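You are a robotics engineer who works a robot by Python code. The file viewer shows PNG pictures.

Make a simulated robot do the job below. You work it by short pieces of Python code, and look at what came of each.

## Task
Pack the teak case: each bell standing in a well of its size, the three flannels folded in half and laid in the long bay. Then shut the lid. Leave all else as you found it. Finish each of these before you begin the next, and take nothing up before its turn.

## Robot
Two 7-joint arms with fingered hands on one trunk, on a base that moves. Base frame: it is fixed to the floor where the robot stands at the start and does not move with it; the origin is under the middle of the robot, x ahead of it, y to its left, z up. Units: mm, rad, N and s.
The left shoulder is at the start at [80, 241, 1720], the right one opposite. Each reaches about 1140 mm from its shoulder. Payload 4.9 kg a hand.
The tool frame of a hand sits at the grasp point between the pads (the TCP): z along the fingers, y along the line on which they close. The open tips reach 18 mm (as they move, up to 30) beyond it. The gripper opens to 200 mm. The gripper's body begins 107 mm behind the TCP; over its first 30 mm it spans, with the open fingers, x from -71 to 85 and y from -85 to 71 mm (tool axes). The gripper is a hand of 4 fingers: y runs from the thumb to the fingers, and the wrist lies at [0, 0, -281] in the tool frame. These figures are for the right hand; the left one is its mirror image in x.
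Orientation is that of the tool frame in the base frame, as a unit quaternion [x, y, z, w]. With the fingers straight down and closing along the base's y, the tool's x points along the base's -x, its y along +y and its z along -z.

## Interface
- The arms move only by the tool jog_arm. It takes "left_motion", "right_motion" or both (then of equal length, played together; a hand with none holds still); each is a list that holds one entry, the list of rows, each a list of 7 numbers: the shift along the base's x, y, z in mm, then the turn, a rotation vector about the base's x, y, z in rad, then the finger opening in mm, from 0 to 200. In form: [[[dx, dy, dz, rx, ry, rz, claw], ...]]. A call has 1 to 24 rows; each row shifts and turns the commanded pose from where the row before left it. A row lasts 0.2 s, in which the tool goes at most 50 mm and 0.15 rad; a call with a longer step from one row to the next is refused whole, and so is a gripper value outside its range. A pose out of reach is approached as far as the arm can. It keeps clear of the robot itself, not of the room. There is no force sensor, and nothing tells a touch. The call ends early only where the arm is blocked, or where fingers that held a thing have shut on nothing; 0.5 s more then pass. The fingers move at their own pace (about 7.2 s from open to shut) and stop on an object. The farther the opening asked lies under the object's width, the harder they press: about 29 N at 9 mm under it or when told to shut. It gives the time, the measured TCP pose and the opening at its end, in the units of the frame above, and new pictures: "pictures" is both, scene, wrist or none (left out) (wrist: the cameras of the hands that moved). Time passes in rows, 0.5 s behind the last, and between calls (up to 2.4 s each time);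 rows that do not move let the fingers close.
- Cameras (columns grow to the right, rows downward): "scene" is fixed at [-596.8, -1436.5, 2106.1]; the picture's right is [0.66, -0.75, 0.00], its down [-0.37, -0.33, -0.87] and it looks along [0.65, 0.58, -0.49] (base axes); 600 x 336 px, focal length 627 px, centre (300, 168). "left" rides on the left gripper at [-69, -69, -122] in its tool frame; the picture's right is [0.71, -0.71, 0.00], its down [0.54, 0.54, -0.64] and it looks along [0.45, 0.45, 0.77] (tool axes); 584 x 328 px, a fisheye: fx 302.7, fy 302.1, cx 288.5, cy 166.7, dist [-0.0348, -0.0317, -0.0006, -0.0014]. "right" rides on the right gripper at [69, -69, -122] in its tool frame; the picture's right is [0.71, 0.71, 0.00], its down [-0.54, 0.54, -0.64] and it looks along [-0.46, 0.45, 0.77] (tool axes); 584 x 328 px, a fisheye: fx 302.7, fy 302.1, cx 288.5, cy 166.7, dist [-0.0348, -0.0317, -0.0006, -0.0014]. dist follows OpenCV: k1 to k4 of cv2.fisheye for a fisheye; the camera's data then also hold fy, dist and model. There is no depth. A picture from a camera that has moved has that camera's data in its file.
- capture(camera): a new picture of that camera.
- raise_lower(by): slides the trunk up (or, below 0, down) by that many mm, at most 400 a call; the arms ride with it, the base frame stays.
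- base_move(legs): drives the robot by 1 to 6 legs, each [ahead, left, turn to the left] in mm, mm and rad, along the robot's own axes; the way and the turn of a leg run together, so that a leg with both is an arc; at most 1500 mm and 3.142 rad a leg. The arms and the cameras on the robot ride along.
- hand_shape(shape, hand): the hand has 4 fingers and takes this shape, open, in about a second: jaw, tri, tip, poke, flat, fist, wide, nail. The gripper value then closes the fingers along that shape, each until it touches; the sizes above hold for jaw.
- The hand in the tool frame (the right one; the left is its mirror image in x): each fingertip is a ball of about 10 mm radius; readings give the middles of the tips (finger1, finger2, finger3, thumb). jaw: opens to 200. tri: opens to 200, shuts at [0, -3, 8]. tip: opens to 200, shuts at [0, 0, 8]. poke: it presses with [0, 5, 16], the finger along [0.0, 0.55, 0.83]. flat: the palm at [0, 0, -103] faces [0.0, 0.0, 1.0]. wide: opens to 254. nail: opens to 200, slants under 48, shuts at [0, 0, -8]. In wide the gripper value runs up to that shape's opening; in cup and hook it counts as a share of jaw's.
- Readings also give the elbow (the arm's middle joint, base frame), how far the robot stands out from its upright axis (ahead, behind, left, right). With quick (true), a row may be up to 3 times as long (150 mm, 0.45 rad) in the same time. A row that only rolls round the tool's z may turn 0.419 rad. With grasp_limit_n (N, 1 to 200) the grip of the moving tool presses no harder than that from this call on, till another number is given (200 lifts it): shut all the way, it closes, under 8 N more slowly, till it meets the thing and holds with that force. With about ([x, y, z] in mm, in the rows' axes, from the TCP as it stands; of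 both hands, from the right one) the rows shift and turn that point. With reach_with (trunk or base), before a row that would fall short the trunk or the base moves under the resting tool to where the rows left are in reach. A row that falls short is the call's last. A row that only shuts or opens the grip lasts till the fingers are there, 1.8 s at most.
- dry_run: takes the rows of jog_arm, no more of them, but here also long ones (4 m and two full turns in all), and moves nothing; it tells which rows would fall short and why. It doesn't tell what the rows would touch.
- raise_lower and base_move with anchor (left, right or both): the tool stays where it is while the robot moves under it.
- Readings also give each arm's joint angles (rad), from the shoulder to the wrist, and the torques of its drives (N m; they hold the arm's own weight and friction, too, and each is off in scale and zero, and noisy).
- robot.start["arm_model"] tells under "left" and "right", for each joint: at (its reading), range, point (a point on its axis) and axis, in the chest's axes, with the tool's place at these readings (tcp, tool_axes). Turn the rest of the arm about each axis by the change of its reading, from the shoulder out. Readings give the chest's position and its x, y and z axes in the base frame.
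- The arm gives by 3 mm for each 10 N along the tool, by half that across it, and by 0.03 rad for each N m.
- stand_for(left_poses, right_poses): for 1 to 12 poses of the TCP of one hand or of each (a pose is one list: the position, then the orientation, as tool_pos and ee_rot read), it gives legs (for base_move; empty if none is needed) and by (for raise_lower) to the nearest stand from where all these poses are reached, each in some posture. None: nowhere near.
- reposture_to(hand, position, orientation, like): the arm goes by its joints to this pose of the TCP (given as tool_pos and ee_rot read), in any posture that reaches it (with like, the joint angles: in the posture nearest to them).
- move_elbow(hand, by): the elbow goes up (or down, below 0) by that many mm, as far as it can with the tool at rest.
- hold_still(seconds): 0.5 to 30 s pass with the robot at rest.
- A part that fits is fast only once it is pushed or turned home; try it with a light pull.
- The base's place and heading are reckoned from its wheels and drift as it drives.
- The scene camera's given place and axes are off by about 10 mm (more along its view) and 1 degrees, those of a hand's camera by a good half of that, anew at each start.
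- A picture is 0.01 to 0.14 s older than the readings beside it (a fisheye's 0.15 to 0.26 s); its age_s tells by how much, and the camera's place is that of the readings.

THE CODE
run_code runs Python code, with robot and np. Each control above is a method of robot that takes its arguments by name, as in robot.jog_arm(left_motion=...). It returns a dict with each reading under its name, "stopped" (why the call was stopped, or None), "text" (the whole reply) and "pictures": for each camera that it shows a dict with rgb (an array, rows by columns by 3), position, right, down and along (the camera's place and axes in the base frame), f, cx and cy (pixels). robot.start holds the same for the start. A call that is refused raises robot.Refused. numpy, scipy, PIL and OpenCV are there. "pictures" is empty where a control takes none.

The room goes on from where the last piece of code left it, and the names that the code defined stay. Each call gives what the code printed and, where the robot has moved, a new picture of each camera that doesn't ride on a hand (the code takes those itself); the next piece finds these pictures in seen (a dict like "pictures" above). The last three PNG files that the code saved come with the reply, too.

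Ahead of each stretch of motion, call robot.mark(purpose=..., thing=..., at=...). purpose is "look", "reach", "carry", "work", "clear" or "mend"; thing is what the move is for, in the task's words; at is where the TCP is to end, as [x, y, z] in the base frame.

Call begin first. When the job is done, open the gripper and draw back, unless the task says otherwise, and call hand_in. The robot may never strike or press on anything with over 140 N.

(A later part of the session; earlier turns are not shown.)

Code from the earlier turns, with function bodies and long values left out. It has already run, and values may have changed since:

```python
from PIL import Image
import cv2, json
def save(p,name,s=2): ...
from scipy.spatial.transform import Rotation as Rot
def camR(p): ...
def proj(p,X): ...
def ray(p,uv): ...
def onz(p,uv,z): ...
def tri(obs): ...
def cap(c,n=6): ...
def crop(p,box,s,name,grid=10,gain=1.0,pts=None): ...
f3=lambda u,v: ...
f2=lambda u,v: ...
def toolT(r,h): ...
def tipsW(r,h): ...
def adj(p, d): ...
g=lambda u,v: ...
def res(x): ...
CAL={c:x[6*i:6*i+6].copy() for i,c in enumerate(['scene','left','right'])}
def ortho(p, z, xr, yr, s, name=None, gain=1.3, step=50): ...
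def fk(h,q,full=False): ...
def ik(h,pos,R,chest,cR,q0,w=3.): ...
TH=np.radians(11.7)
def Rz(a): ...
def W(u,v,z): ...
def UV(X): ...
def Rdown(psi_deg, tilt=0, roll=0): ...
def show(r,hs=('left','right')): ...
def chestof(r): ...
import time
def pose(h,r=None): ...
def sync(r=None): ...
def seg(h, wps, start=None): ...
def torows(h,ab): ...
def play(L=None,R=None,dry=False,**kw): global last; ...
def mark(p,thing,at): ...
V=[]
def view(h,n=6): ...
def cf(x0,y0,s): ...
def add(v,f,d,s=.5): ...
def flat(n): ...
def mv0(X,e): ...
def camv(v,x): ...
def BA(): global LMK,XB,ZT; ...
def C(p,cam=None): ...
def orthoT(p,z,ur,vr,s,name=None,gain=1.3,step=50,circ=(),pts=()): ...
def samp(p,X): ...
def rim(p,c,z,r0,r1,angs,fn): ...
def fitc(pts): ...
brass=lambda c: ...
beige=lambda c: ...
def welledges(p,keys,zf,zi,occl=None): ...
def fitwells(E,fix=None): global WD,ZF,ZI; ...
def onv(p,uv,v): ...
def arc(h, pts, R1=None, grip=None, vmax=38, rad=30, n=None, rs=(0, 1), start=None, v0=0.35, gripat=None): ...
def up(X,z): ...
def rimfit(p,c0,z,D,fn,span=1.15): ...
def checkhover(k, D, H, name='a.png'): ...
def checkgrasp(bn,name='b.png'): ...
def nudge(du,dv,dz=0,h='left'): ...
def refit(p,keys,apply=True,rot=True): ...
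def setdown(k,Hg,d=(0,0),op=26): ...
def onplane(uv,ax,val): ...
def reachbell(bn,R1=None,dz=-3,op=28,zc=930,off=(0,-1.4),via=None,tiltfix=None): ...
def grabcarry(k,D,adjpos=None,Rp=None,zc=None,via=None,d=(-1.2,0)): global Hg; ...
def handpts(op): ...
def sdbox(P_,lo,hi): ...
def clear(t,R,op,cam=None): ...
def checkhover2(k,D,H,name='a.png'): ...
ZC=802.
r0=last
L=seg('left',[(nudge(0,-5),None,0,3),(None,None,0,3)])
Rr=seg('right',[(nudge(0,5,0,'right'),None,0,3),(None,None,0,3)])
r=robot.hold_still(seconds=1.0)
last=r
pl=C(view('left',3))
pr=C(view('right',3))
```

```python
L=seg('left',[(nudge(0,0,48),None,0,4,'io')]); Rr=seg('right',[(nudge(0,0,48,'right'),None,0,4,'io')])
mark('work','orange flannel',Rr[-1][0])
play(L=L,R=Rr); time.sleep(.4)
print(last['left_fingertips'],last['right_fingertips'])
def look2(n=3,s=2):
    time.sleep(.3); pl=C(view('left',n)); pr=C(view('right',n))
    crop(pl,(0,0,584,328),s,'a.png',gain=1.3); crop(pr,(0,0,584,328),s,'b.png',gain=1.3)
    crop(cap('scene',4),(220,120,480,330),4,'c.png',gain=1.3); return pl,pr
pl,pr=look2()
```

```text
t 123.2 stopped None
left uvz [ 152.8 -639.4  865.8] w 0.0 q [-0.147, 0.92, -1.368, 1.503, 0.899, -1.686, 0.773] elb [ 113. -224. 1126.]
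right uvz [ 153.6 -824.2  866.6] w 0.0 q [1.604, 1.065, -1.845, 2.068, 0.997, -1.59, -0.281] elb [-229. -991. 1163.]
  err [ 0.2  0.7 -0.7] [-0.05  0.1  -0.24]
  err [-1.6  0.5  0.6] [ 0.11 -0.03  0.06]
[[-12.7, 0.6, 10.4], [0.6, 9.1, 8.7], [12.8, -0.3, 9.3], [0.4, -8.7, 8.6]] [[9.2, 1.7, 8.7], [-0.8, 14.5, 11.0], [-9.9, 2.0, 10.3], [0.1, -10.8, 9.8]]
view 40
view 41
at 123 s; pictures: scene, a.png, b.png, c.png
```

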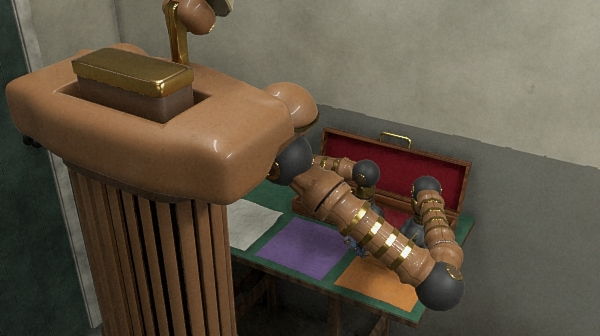

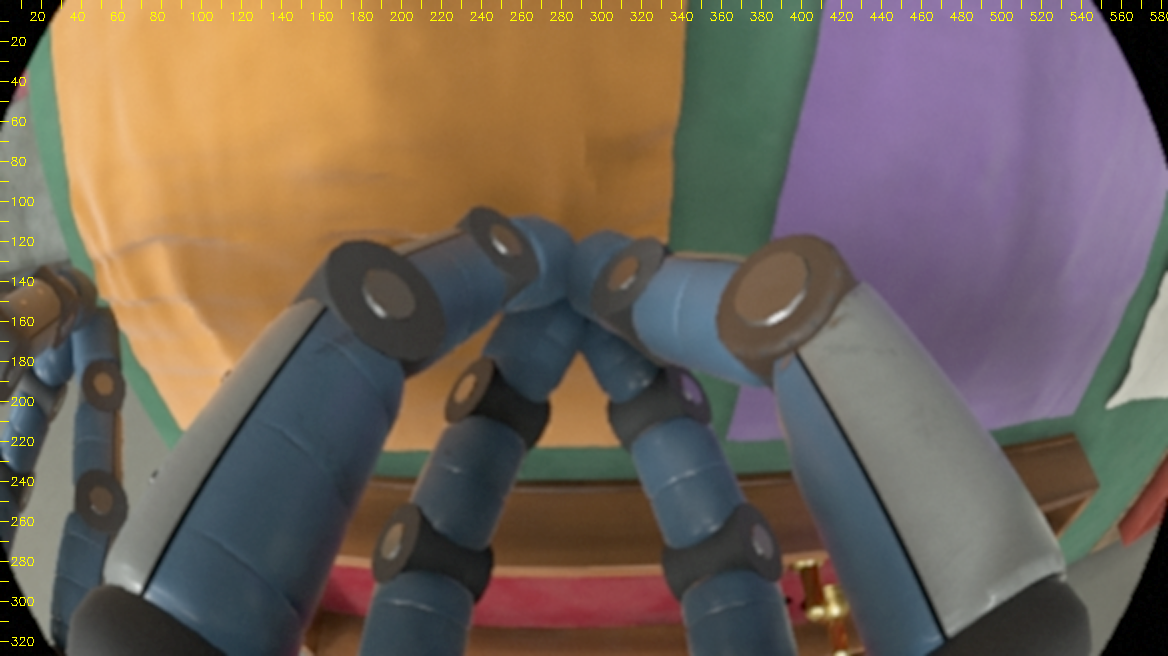

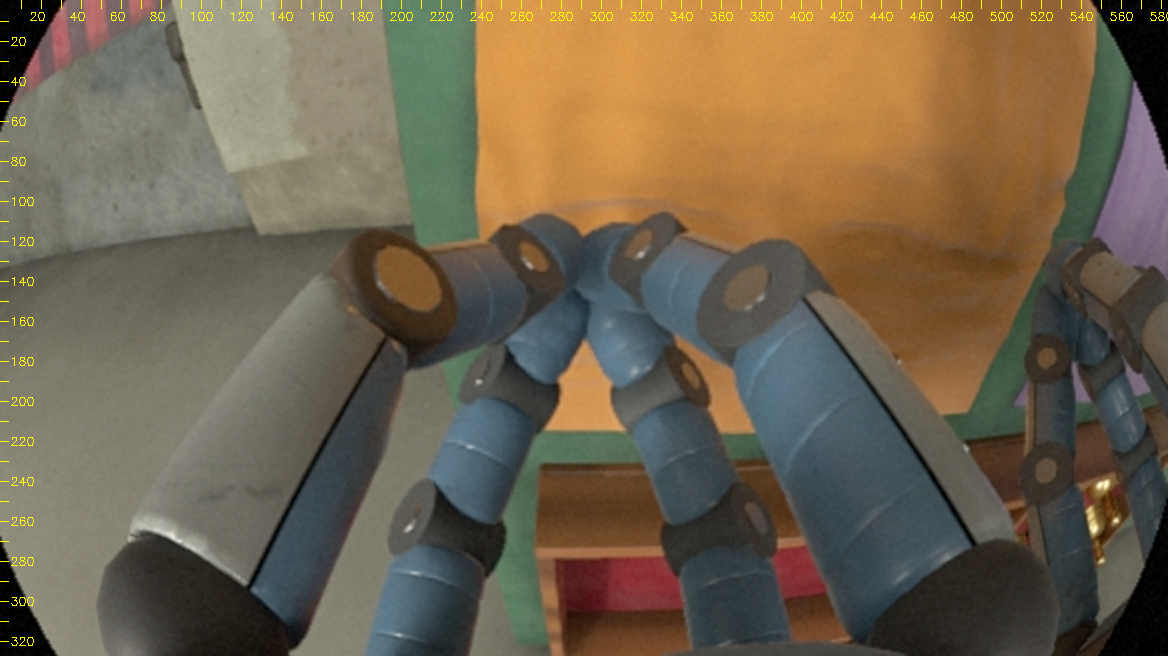

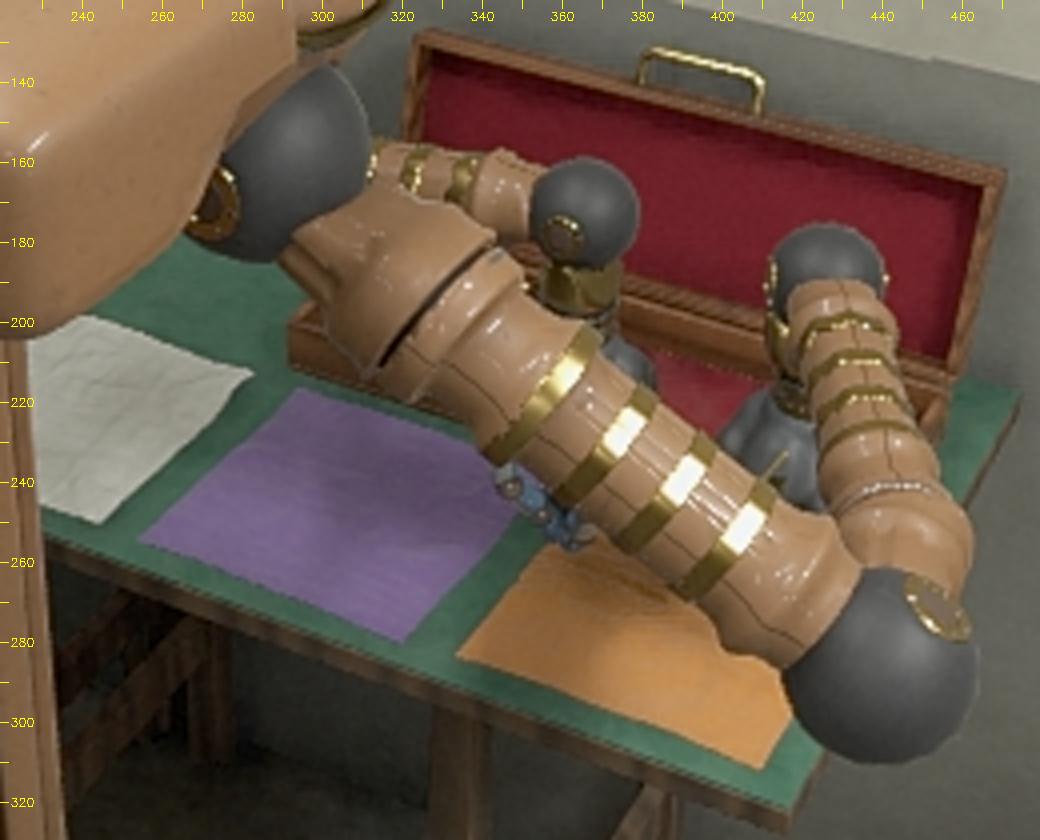

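```python
ims=[]
for i in (32,36,38,40): ims.append(orthoT(C(V[i]),ZC,(40,310),(-760,-570),2.4,'a.png',gain=1.2,step=25)); ims[-1]=np.array(Image.open('a.png'))
Image.fromarray(np.hstack(ims)).save('a.png')
ims=[]
for i in (33,37,39,41): orthoT(C(V[i]),ZC,(40,310),(-890,-700),2.4,'b.png',gain=1.2,step=25); ims.append(np.array(Image.open('b.png')))
Image.fromarray(np.hstack(ims)).save('b.png')
s1=adj(cap('scene',8),CAL['scene']); ims=[]
for p in (camv('S',XB),s1): orthoT(p,ZC,(-10,310),(-890,-570),2.4,'c.png',gain=1.2,step=25); ims.append(np.array(Image.open('c.png')))
Image.fromarray(np.hstack(ims)).save('c.png')
```

```text
at 123 s; pictures: a.png, b.png, c.png
```

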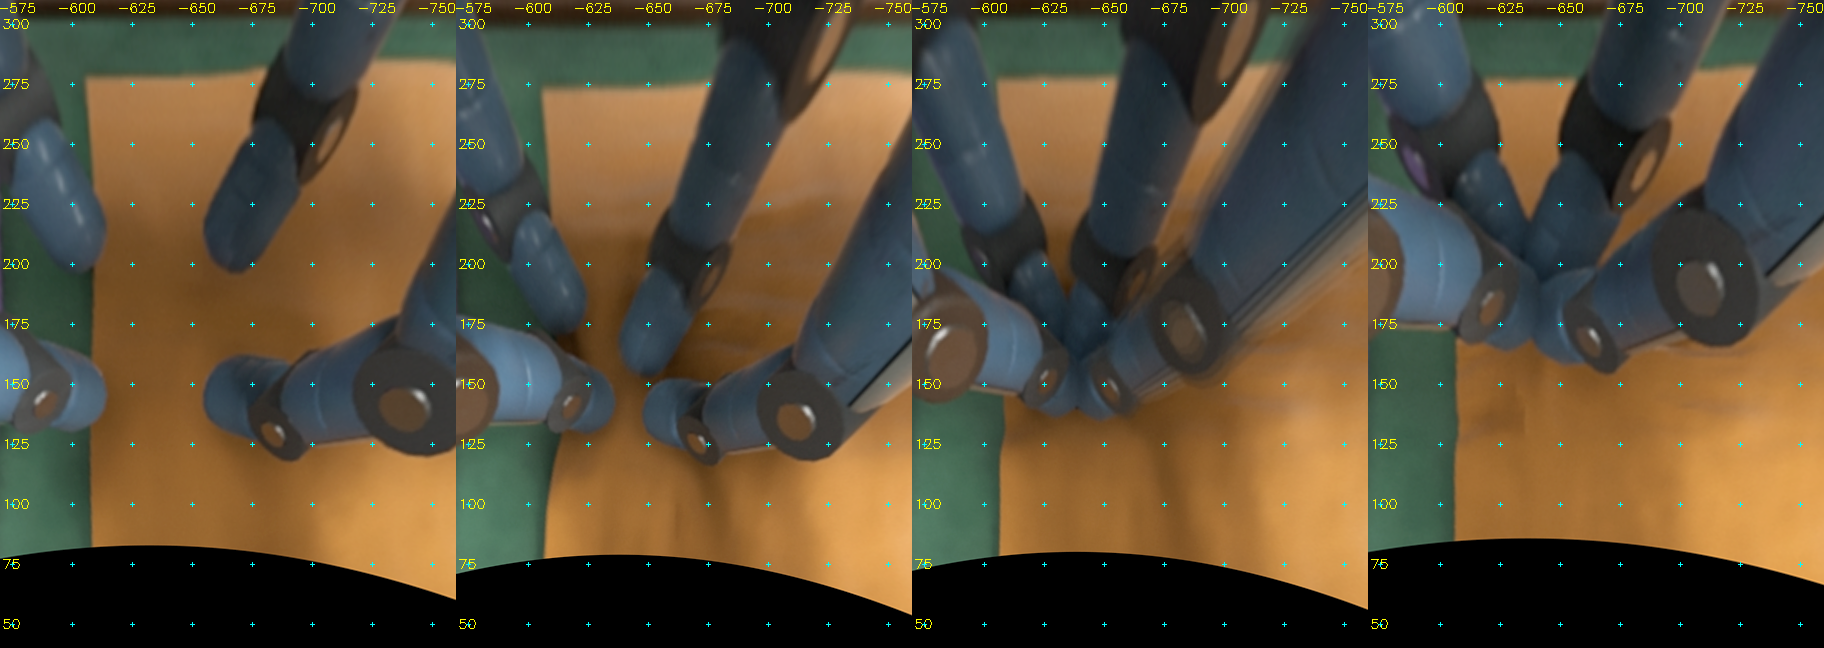

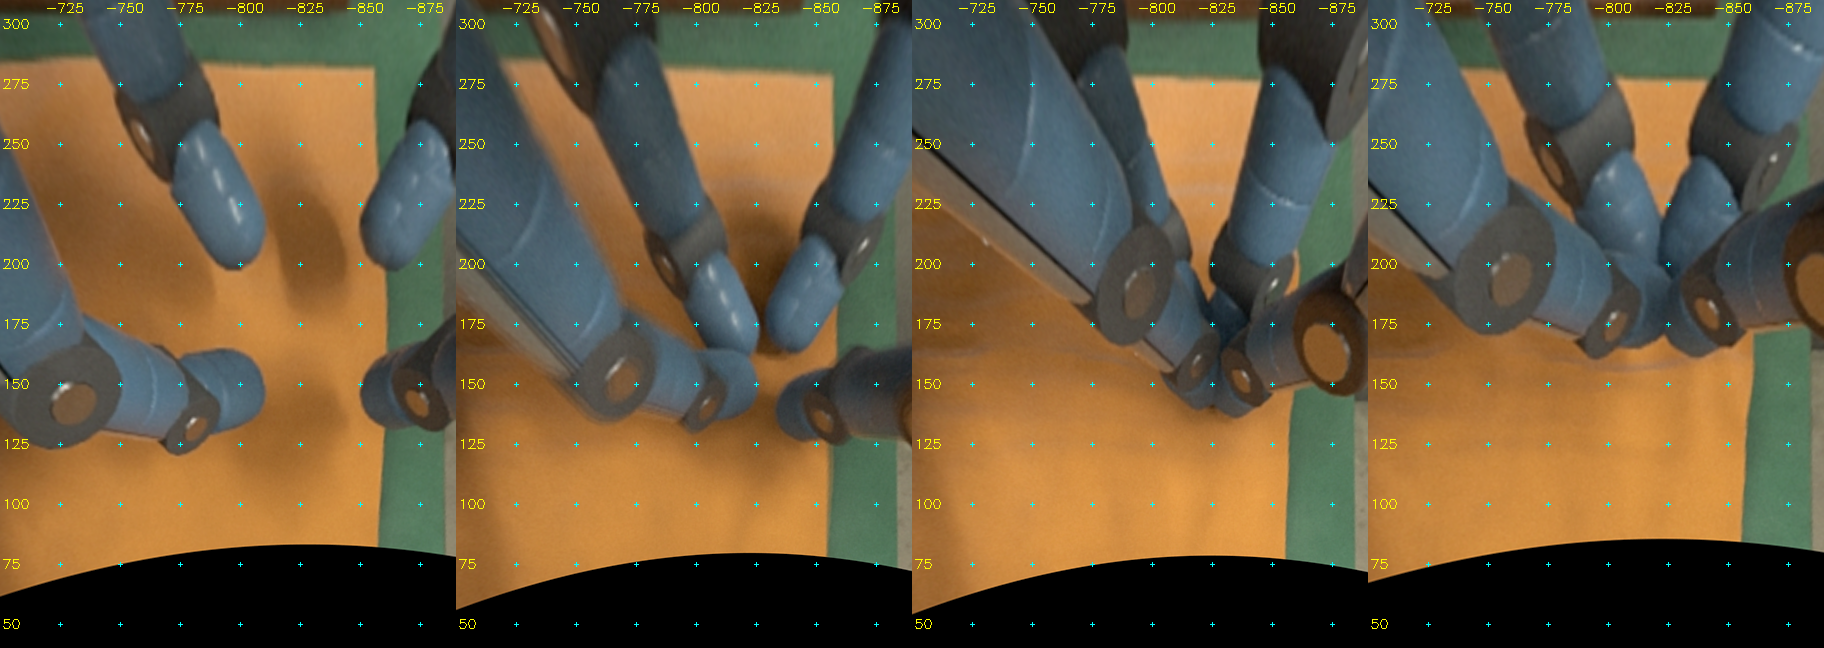

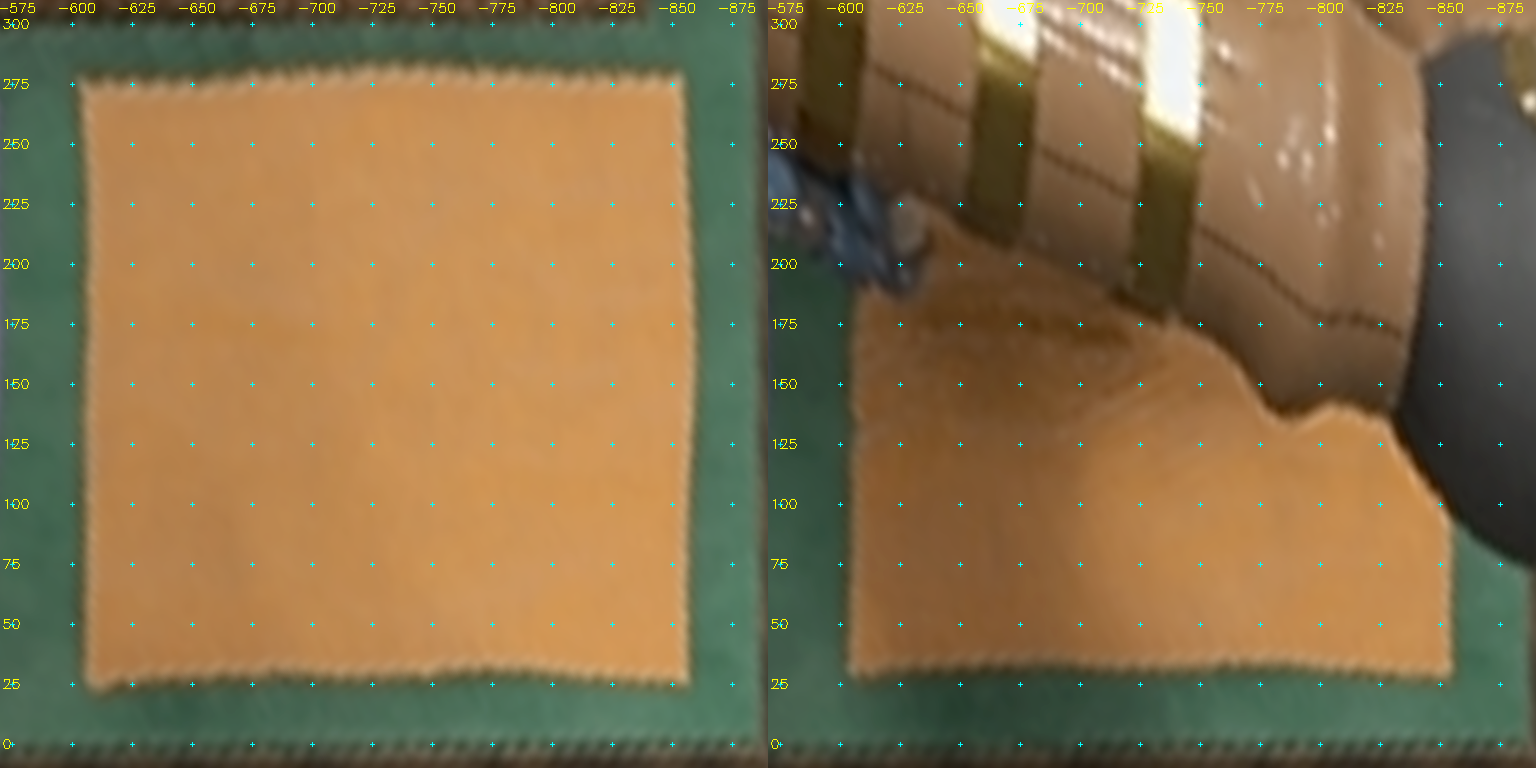

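```python
ims=[]
for i in (34,36,38,40):
    crop(V[i],(0,20,130,270),3,'a.png',gain=1.1,grid=0); ims.append(np.array(Image.open('a.png')))
Image.fromarray(np.hstack(ims)).save('a.png')
ims=[]
for i in (35,37,39,41):
    crop(V[i],(400,20,584,270),3,'b.png',gain=1.1,grid=0); ims.append(np.array(Image.open('b.png')))
Image.fromarray(np.hstack(ims)).save('b.png')
pl=cap('left',12); im=pl['rgb'][0:230,20:380].astype(np.float32).mean(2); hp=im/cv2.GaussianBlur(im,(0,0),14)
Image.fromarray(cv2.resize(np.clip((hp-1)*900+128,0,255).astype(np.uint8),None,fx=4,fy=4,interpolation=cv2.INTER_CUBIC)).save('c.png')
```

```text
at 123 s; pictures: a.png, c.png
```

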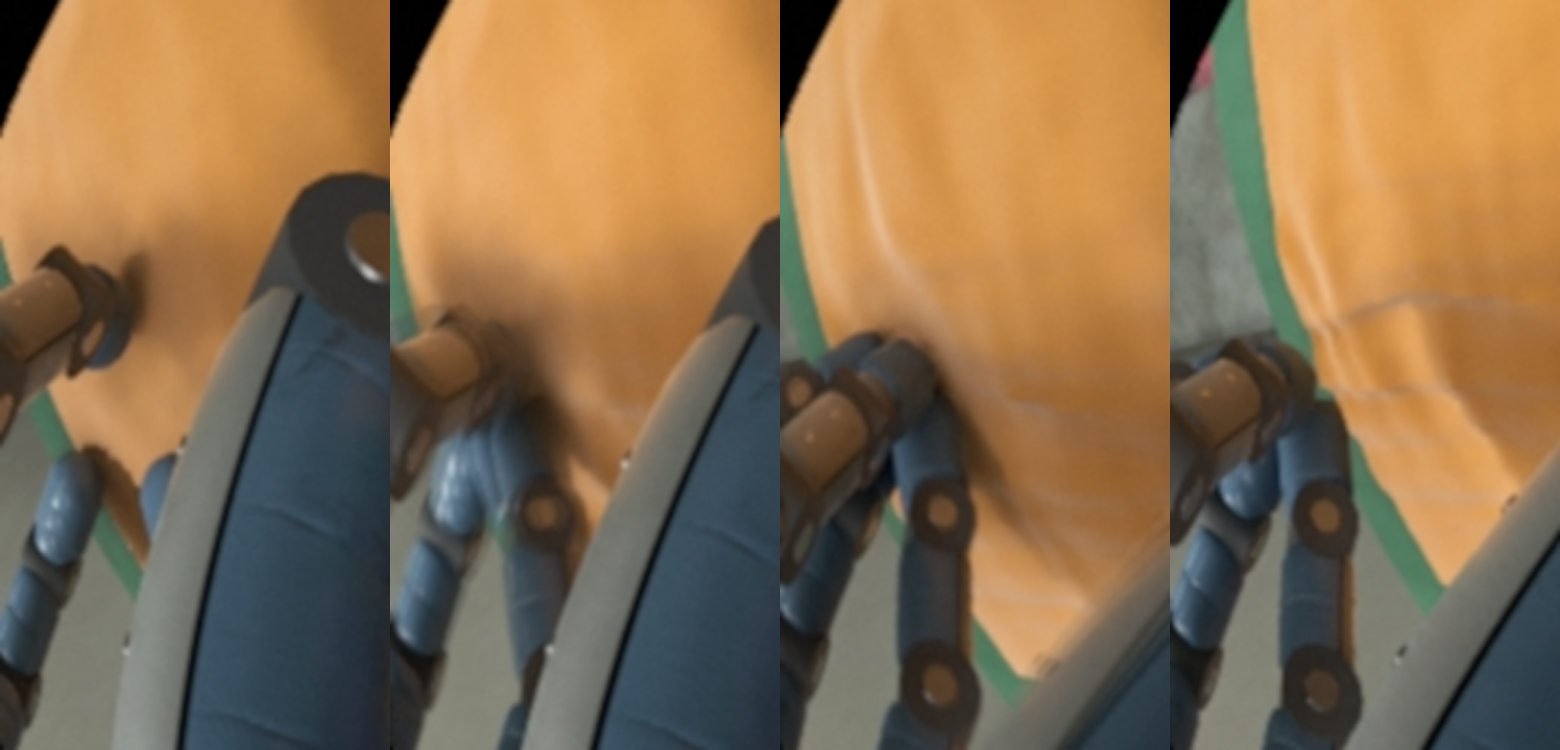

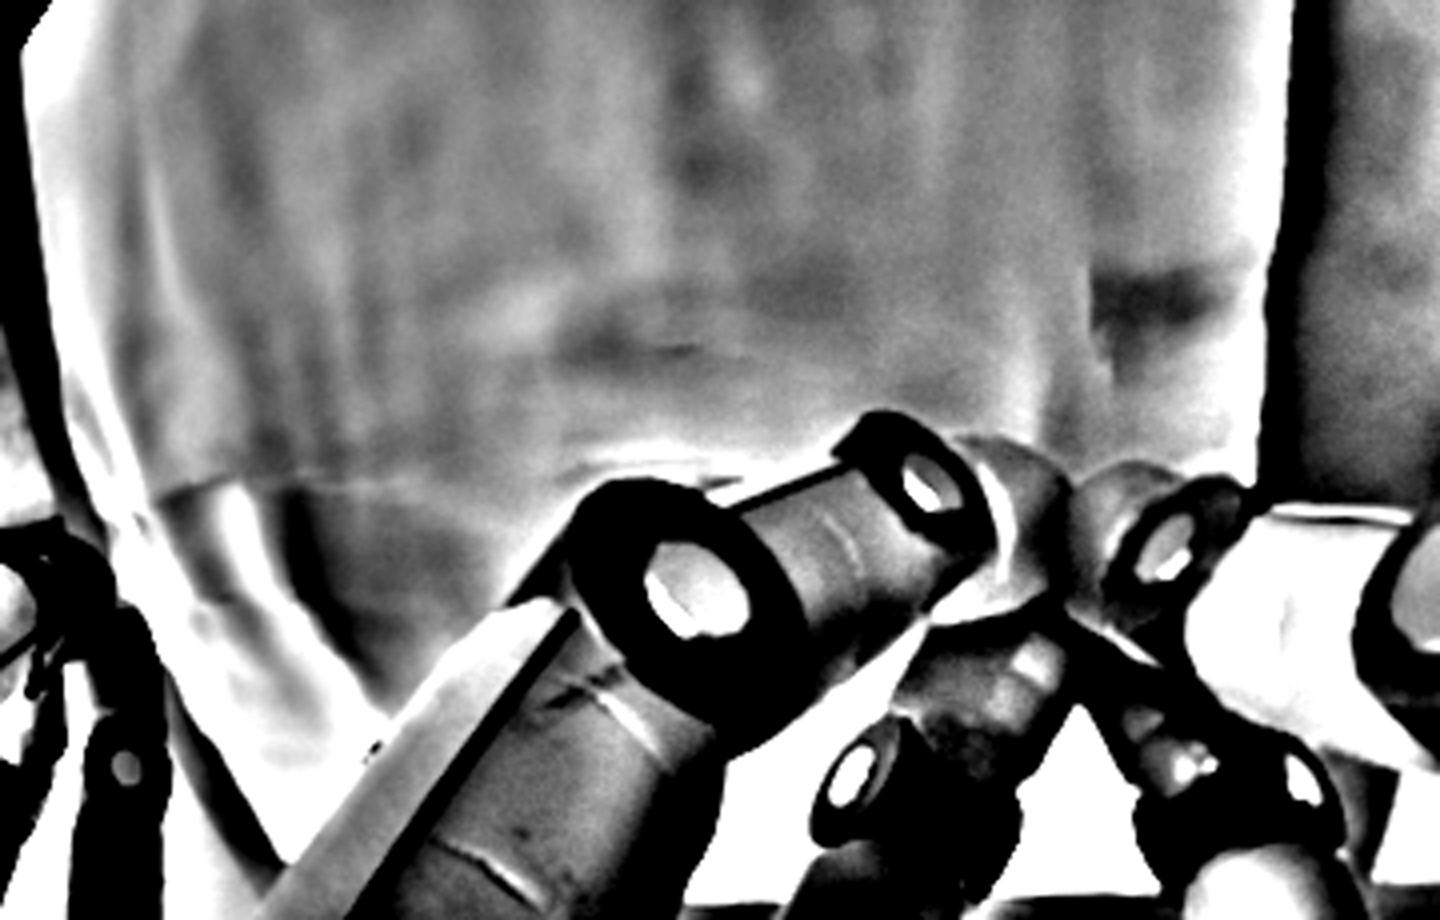

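```python
def pinchpose(h,uv,op,ztip,lean):
    sg=1 if h=='left' else -1
    R=Rdown(-45*sg,0,lean*sg); s=(10+op/2)/np.sqrt(2)
    d=Rz(TH)@Rot.from_rotvec([np.radians(lean*sg),0,0]).as_matrix()@np.array([0,-sg,0.])
    return W(*uv,ztip)-8*R[:,2]-s*d,R,op
PL,PR=(153,-637),(154,-826)
a=pinchpose('left',PL,110,810.3,4); b=pinchpose('right',PR,110,809.8,4)
L=arc('left',[a[0]+[0,0,30],a[0]+[0,0,12]],R1=a[1],grip=110,n=7); Rr=arc('right',[b[0]+[0,0,30],b[0]+[0,0,12]],R1=b[1],grip=110,n=7)
L+=seg('left',[(a[0],None,None,3,'o')],start=L[-1]); Rr+=seg('right',[(b[0],None,None,3,'o')],start=Rr[-1])
mark('mend','orange flannel',b[0])
play(L=L,R=Rr,grasp_limit_n=200)
def tipsUV(): 
    for h in('left','right'): print(h,UV(tipsW(last,h)).round(1).tolist())
tipsUV(); pl,pr=look2()
```

```text
t 125.7 stopped None
left uvz [ 153.5 -591.4  822.6] w 110.9 q [-0.066, 0.871, -1.442, 1.515, 0.862, -1.693, 0.745] elb [ 105. -194. 1106.]
right uvz [ 152.8 -870.5  822.7] w 110.2 q [1.618, 1.068, -1.908, 1.965, 0.918, -1.515, -0.349] elb [-236. -991. 1163.]
  err [0.4 0.4 1.1] [-0.51  0.12 -0.23]
  err [-1.4  0.6  1.7] [0.27 0.23 0.16]
left [[107.5, -637.4, 812.3], [200.3, -637.3, 811.8], [199.7, -545.8, 816.8], [107.9, -544.9, 818.3]]
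right [[106.1, -824.8, 811.7], [197.6, -825.0, 811.7], [198.5, -916.7, 816.9], [106.5, -916.4, 818.0]]
view 42
view 43
at 126 s; pictures: scene, a.png, b.png, c.png
```

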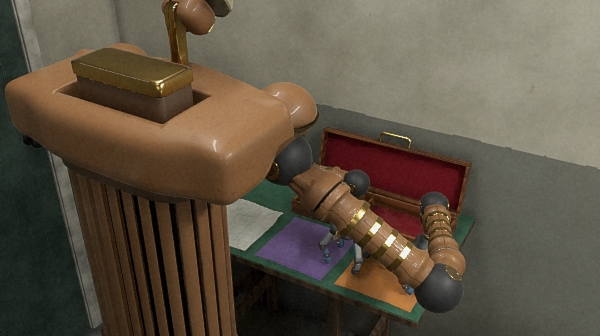

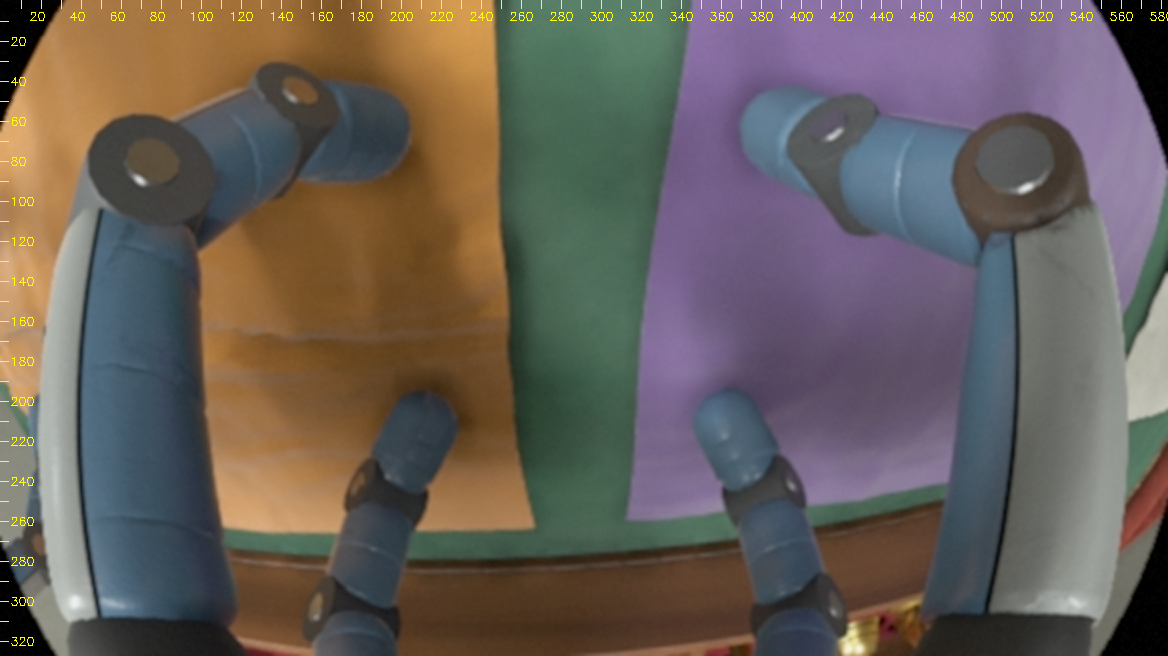

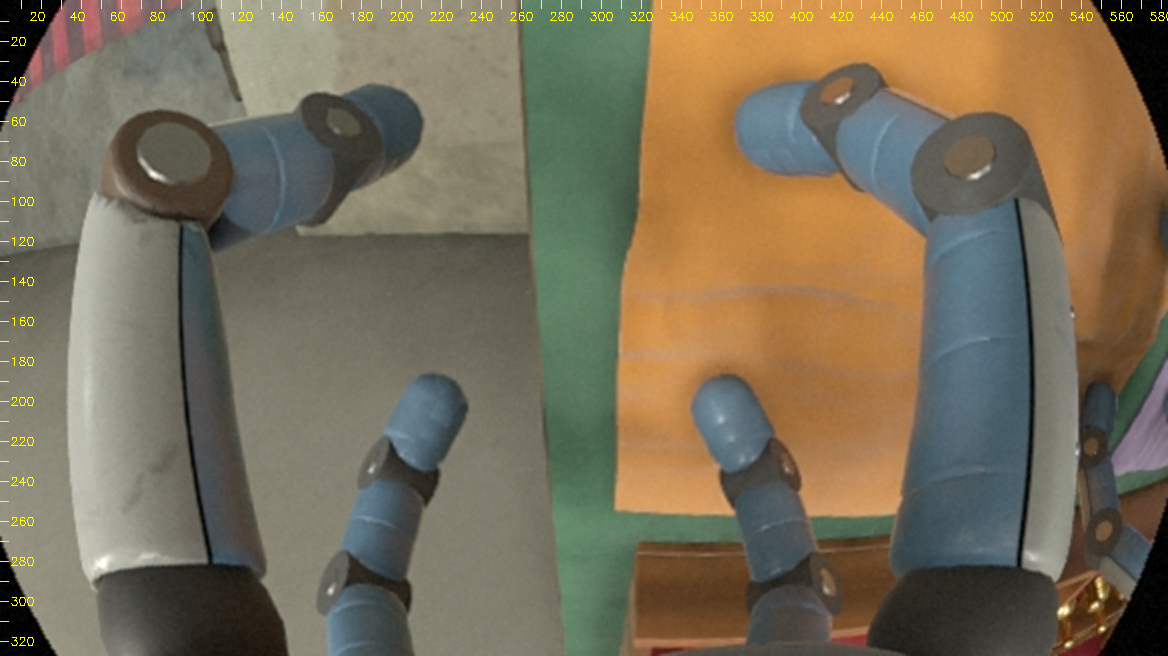

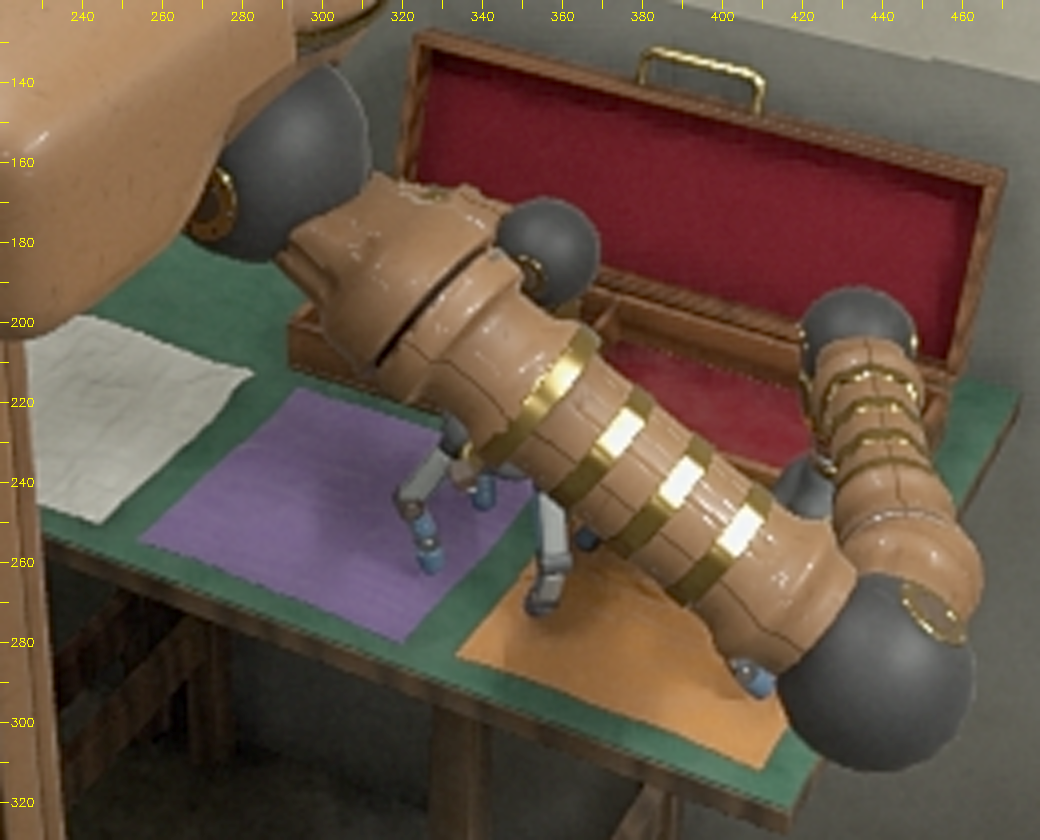

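```python
def gather(ops,zl=810.3,zr=809.8,lean=4):
    L=[pinchpose('left',PL,o,zl,lean) for o in ops]; Rr=[pinchpose('right',PR,o,zr,lean) for o in ops]
    return L,Rr
L,Rr=gather(np.linspace(104,68,7))
mark('work','orange flannel',Rr[-1][0])
play(L=L,R=Rr); tipsUV(); pl,pr=look2()
```

```text
t 127.6 stopped None
left uvz [ 152.4 -606.7  820.3] w 69.0 q [-0.112, 0.888, -1.433, 1.47, 0.878, -1.677, 0.752] elb [ 107. -210. 1112.]
right uvz [ 152.9 -855.3  820.6] w 64.7 q [1.606, 1.056, -1.916, 1.983, 0.902, -1.529, -0.316] elb [-231. -988. 1158.]
  err [-0.5 -0.3 -0.2] [-0.21  0.29 -0.23]
  err [-1.3  1.   0.6] [0.02 0.19 0.16]
left [[123.5, -635.1, 811.7], [182.1, -635.8, 810.4], [182.0, -576.6, 814.8], [122.2, -576.0, 814.8]]
right [[133.1, -836.0, 818.0], [171.2, -836.3, 818.2], [171.6, -874.7, 820.7], [129.3, -878.6, 819.1]]
view 44
view 45
at 128 s; pictures: scene, a.png, b.png, c.png
```

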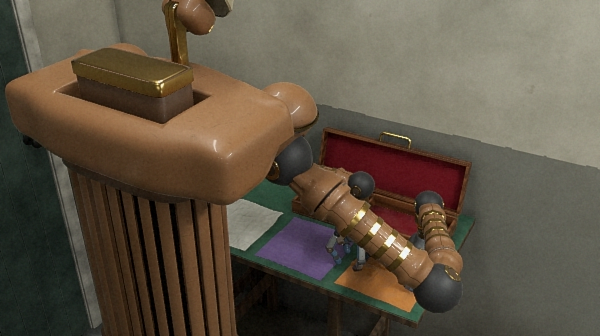

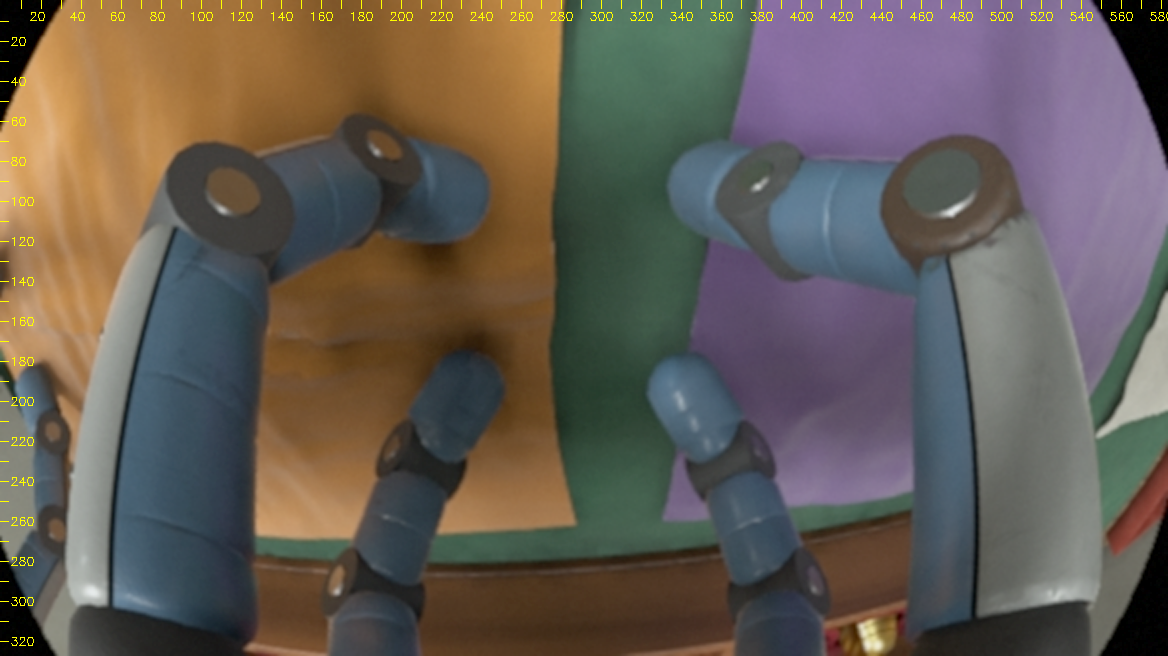

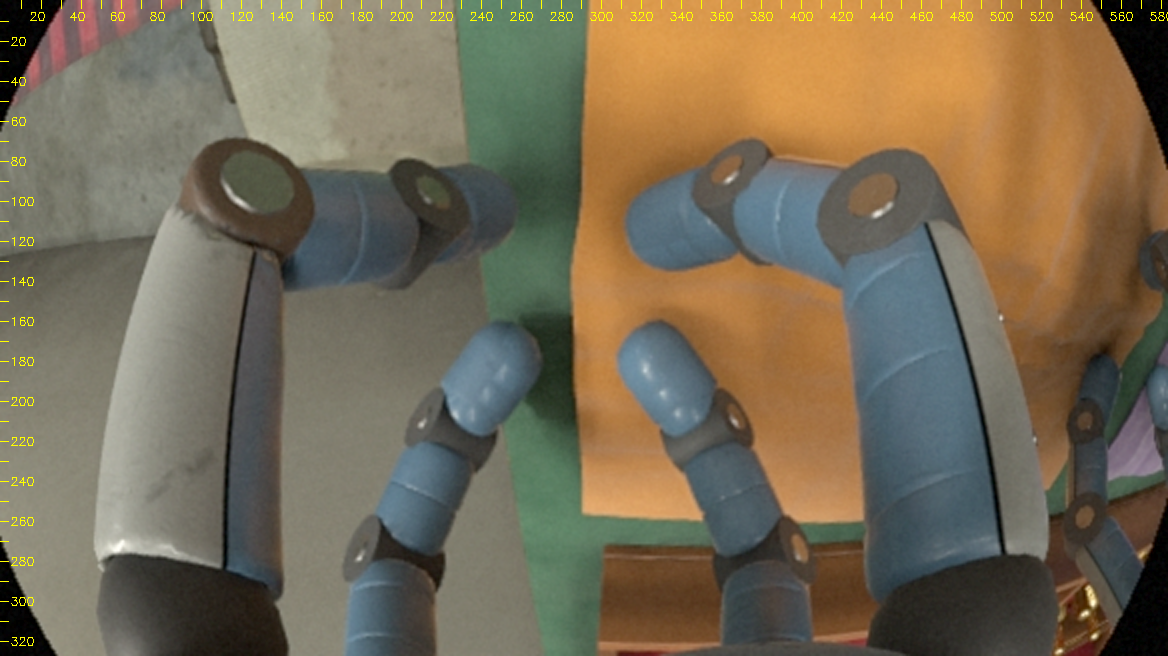

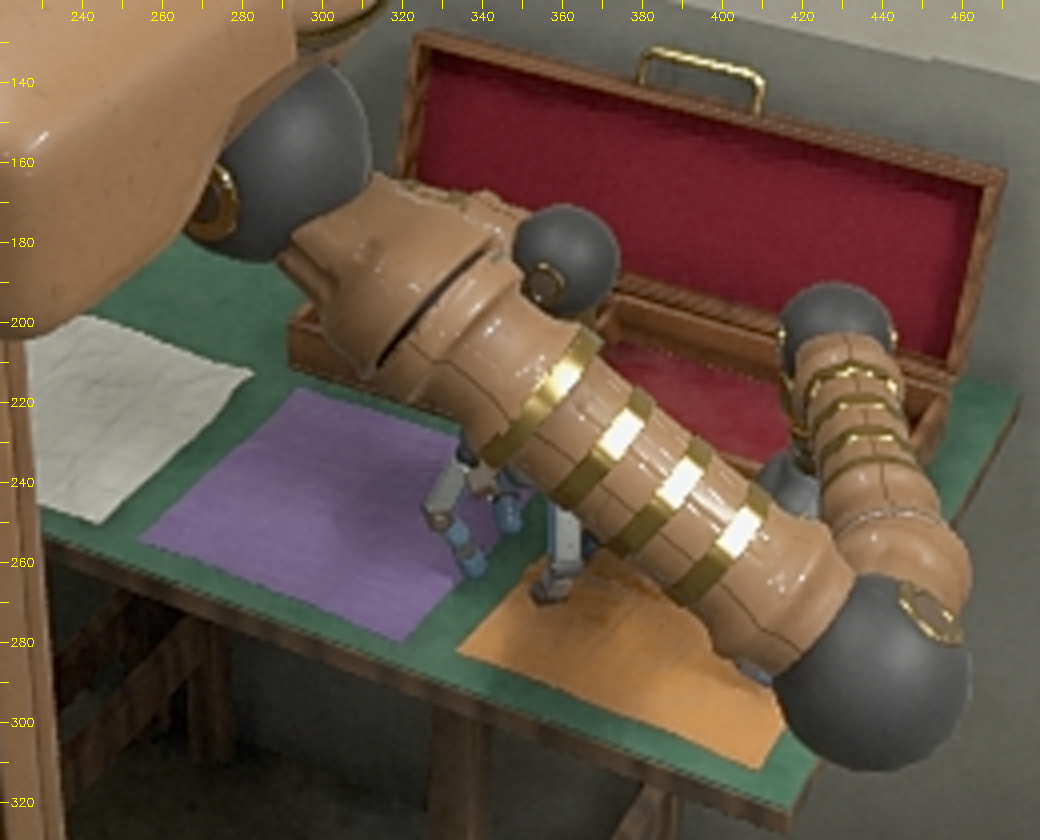

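```python
r=robot.hold_still(seconds=.5); last=r; show(r); tipsUV()
for h in('left','right'): print(last[h+'_fingertips'],last[h+'_joint torques'])
pl=C(view('left',4)); pr=C(view('right',4))
ims=[]
for p,vr in ((C(V[42]),(-740,-570)),(pl,(-740,-570)),(C(V[43]),(-890,-720)),(pr,(-890,-720))):
    orthoT(p,ZC,(60,310),vr,2.6,'a.png',gain=1.2,step=25); ims.append(np.array(Image.open('a.png')))
Image.fromarray(np.hstack(ims)).save('a.png')
```

```text
t 128.5 stopped None
left uvz [ 152.8 -606.2  821.6] w 67.7 q [-0.11, 0.888, -1.433, 1.471, 0.878, -1.677, 0.752] elb [ 107. -209. 1112.]
right uvz [ 153.  -855.4  821.3] w 67.3 q [1.606, 1.058, -1.916, 1.983, 0.902, -1.529, -0.316] elb [-230. -988. 1158.]
left [[122.2, -636.5, 811.3], [182.3, -635.0, 811.3], [183.5, -574.7, 815.7], [121.6, -574.5, 816.1]]
right [[122.7, -826.5, 811.0], [182.9, -825.5, 811.1], [183.8, -886.4, 815.5], [121.9, -887.6, 815.1]]
[[-43.5, 0.5, 8.4], [0.3, 41.8, 8.2], [43.7, -0.4, 7.8], [-0.1, -44.1, 7.8]] [0.95, 29.66, 11.03, 6.23, -0.07, 0.27, -0.06]
[[42.3, -0.4, 8.4], [0.3, 42.7, 8.0], [-43.4, 0.1, 7.8], [-0.3, -44.4, 8.5]] [2.24, 22.31, 13.04, 7.65, 0.27, -0.33, -0.1]
view 46
view 47
at 128 s; pictures: scene, a.png
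```

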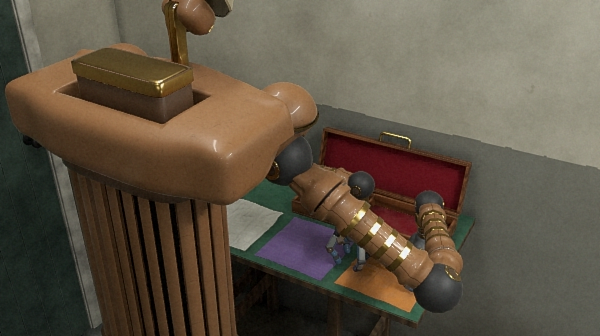

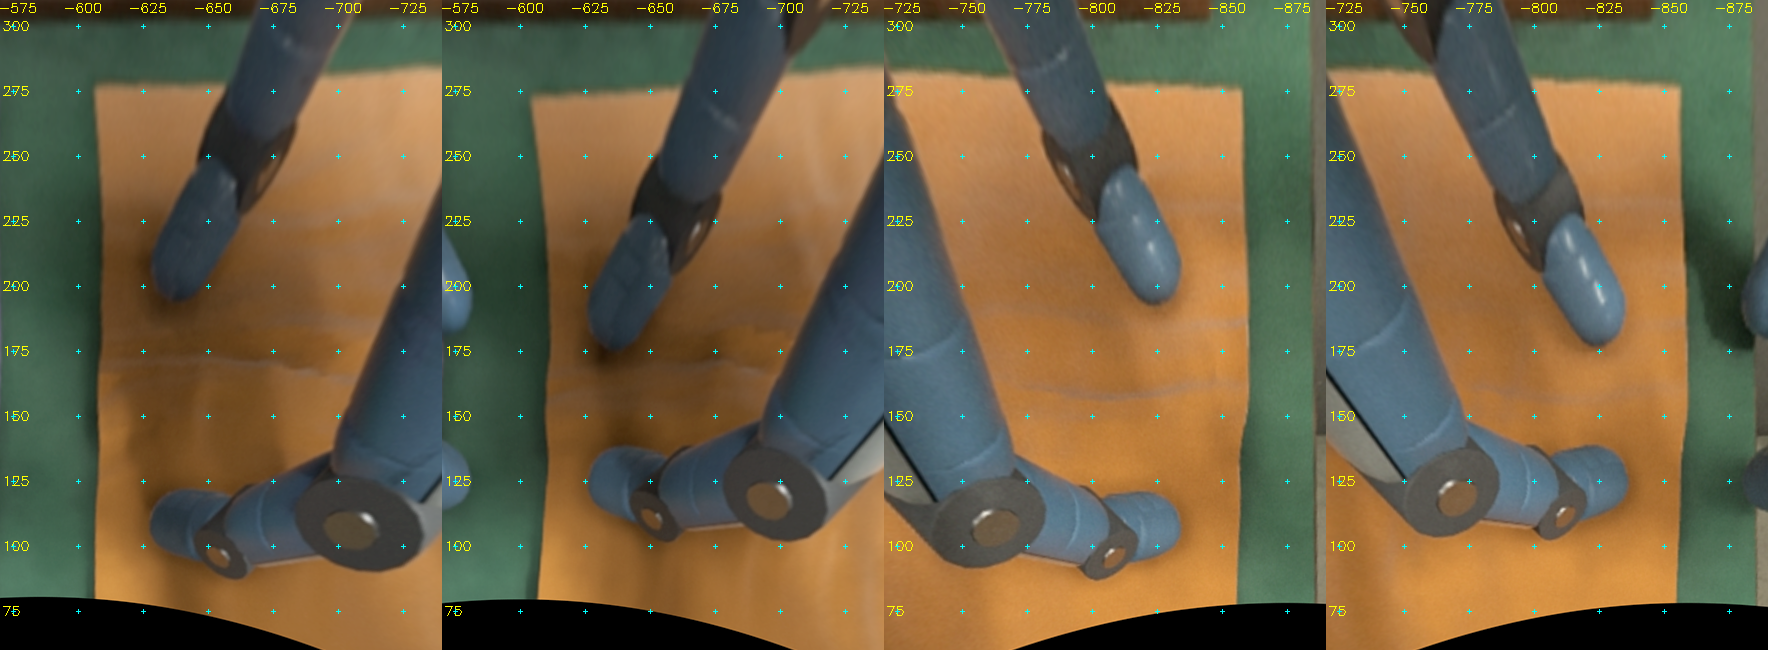

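```python
L=seg('left',[(nudge(0,0,-1),None,None,1),(nudge(0,-18,-1),None,None,4)]); Rr=seg('right',[(nudge(0,0,-1,'right'),None,None,1),(nudge(0,18,-1,'right'),None,None,4)])
mark('mend','orange flannel',Rr[-1][0])
play(L=L,R=Rr); tipsUV(); pl,pr=look2()
```

```text
t 130.0 stopped None
left uvz [ 153.6 -622.9  821.9] w 67.7 q [-0.161, 0.899, -1.408, 1.421, 0.885, -1.667, 0.749] elb [ 105. -227. 1117.]
right uvz [ 153.1 -838.1  821.6] w 67.3 q [1.59, 1.044, -1.922, 2.002, 0.888, -1.546, -0.283] elb [-224. -985. 1153.]
  err [0.2 1.7 2.4] [-0.21  0.28 -0.07]
  err [-0.9  0.2  2.6] [0.05 0.3  0.27]
left [[121.9, -652.8, 811.9], [185.5, -652.9, 812.6], [184.2, -591.3, 816.0], [122.3, -591.3, 816.4]]
right [[121.0, -806.8, 811.1], [182.9, -808.1, 811.4], [184.0, -869.0, 815.7], [122.1, -870.3, 815.4]]
view 48
view 49
at 130 s; pictures: scene, a.png, b.png, c.png
```

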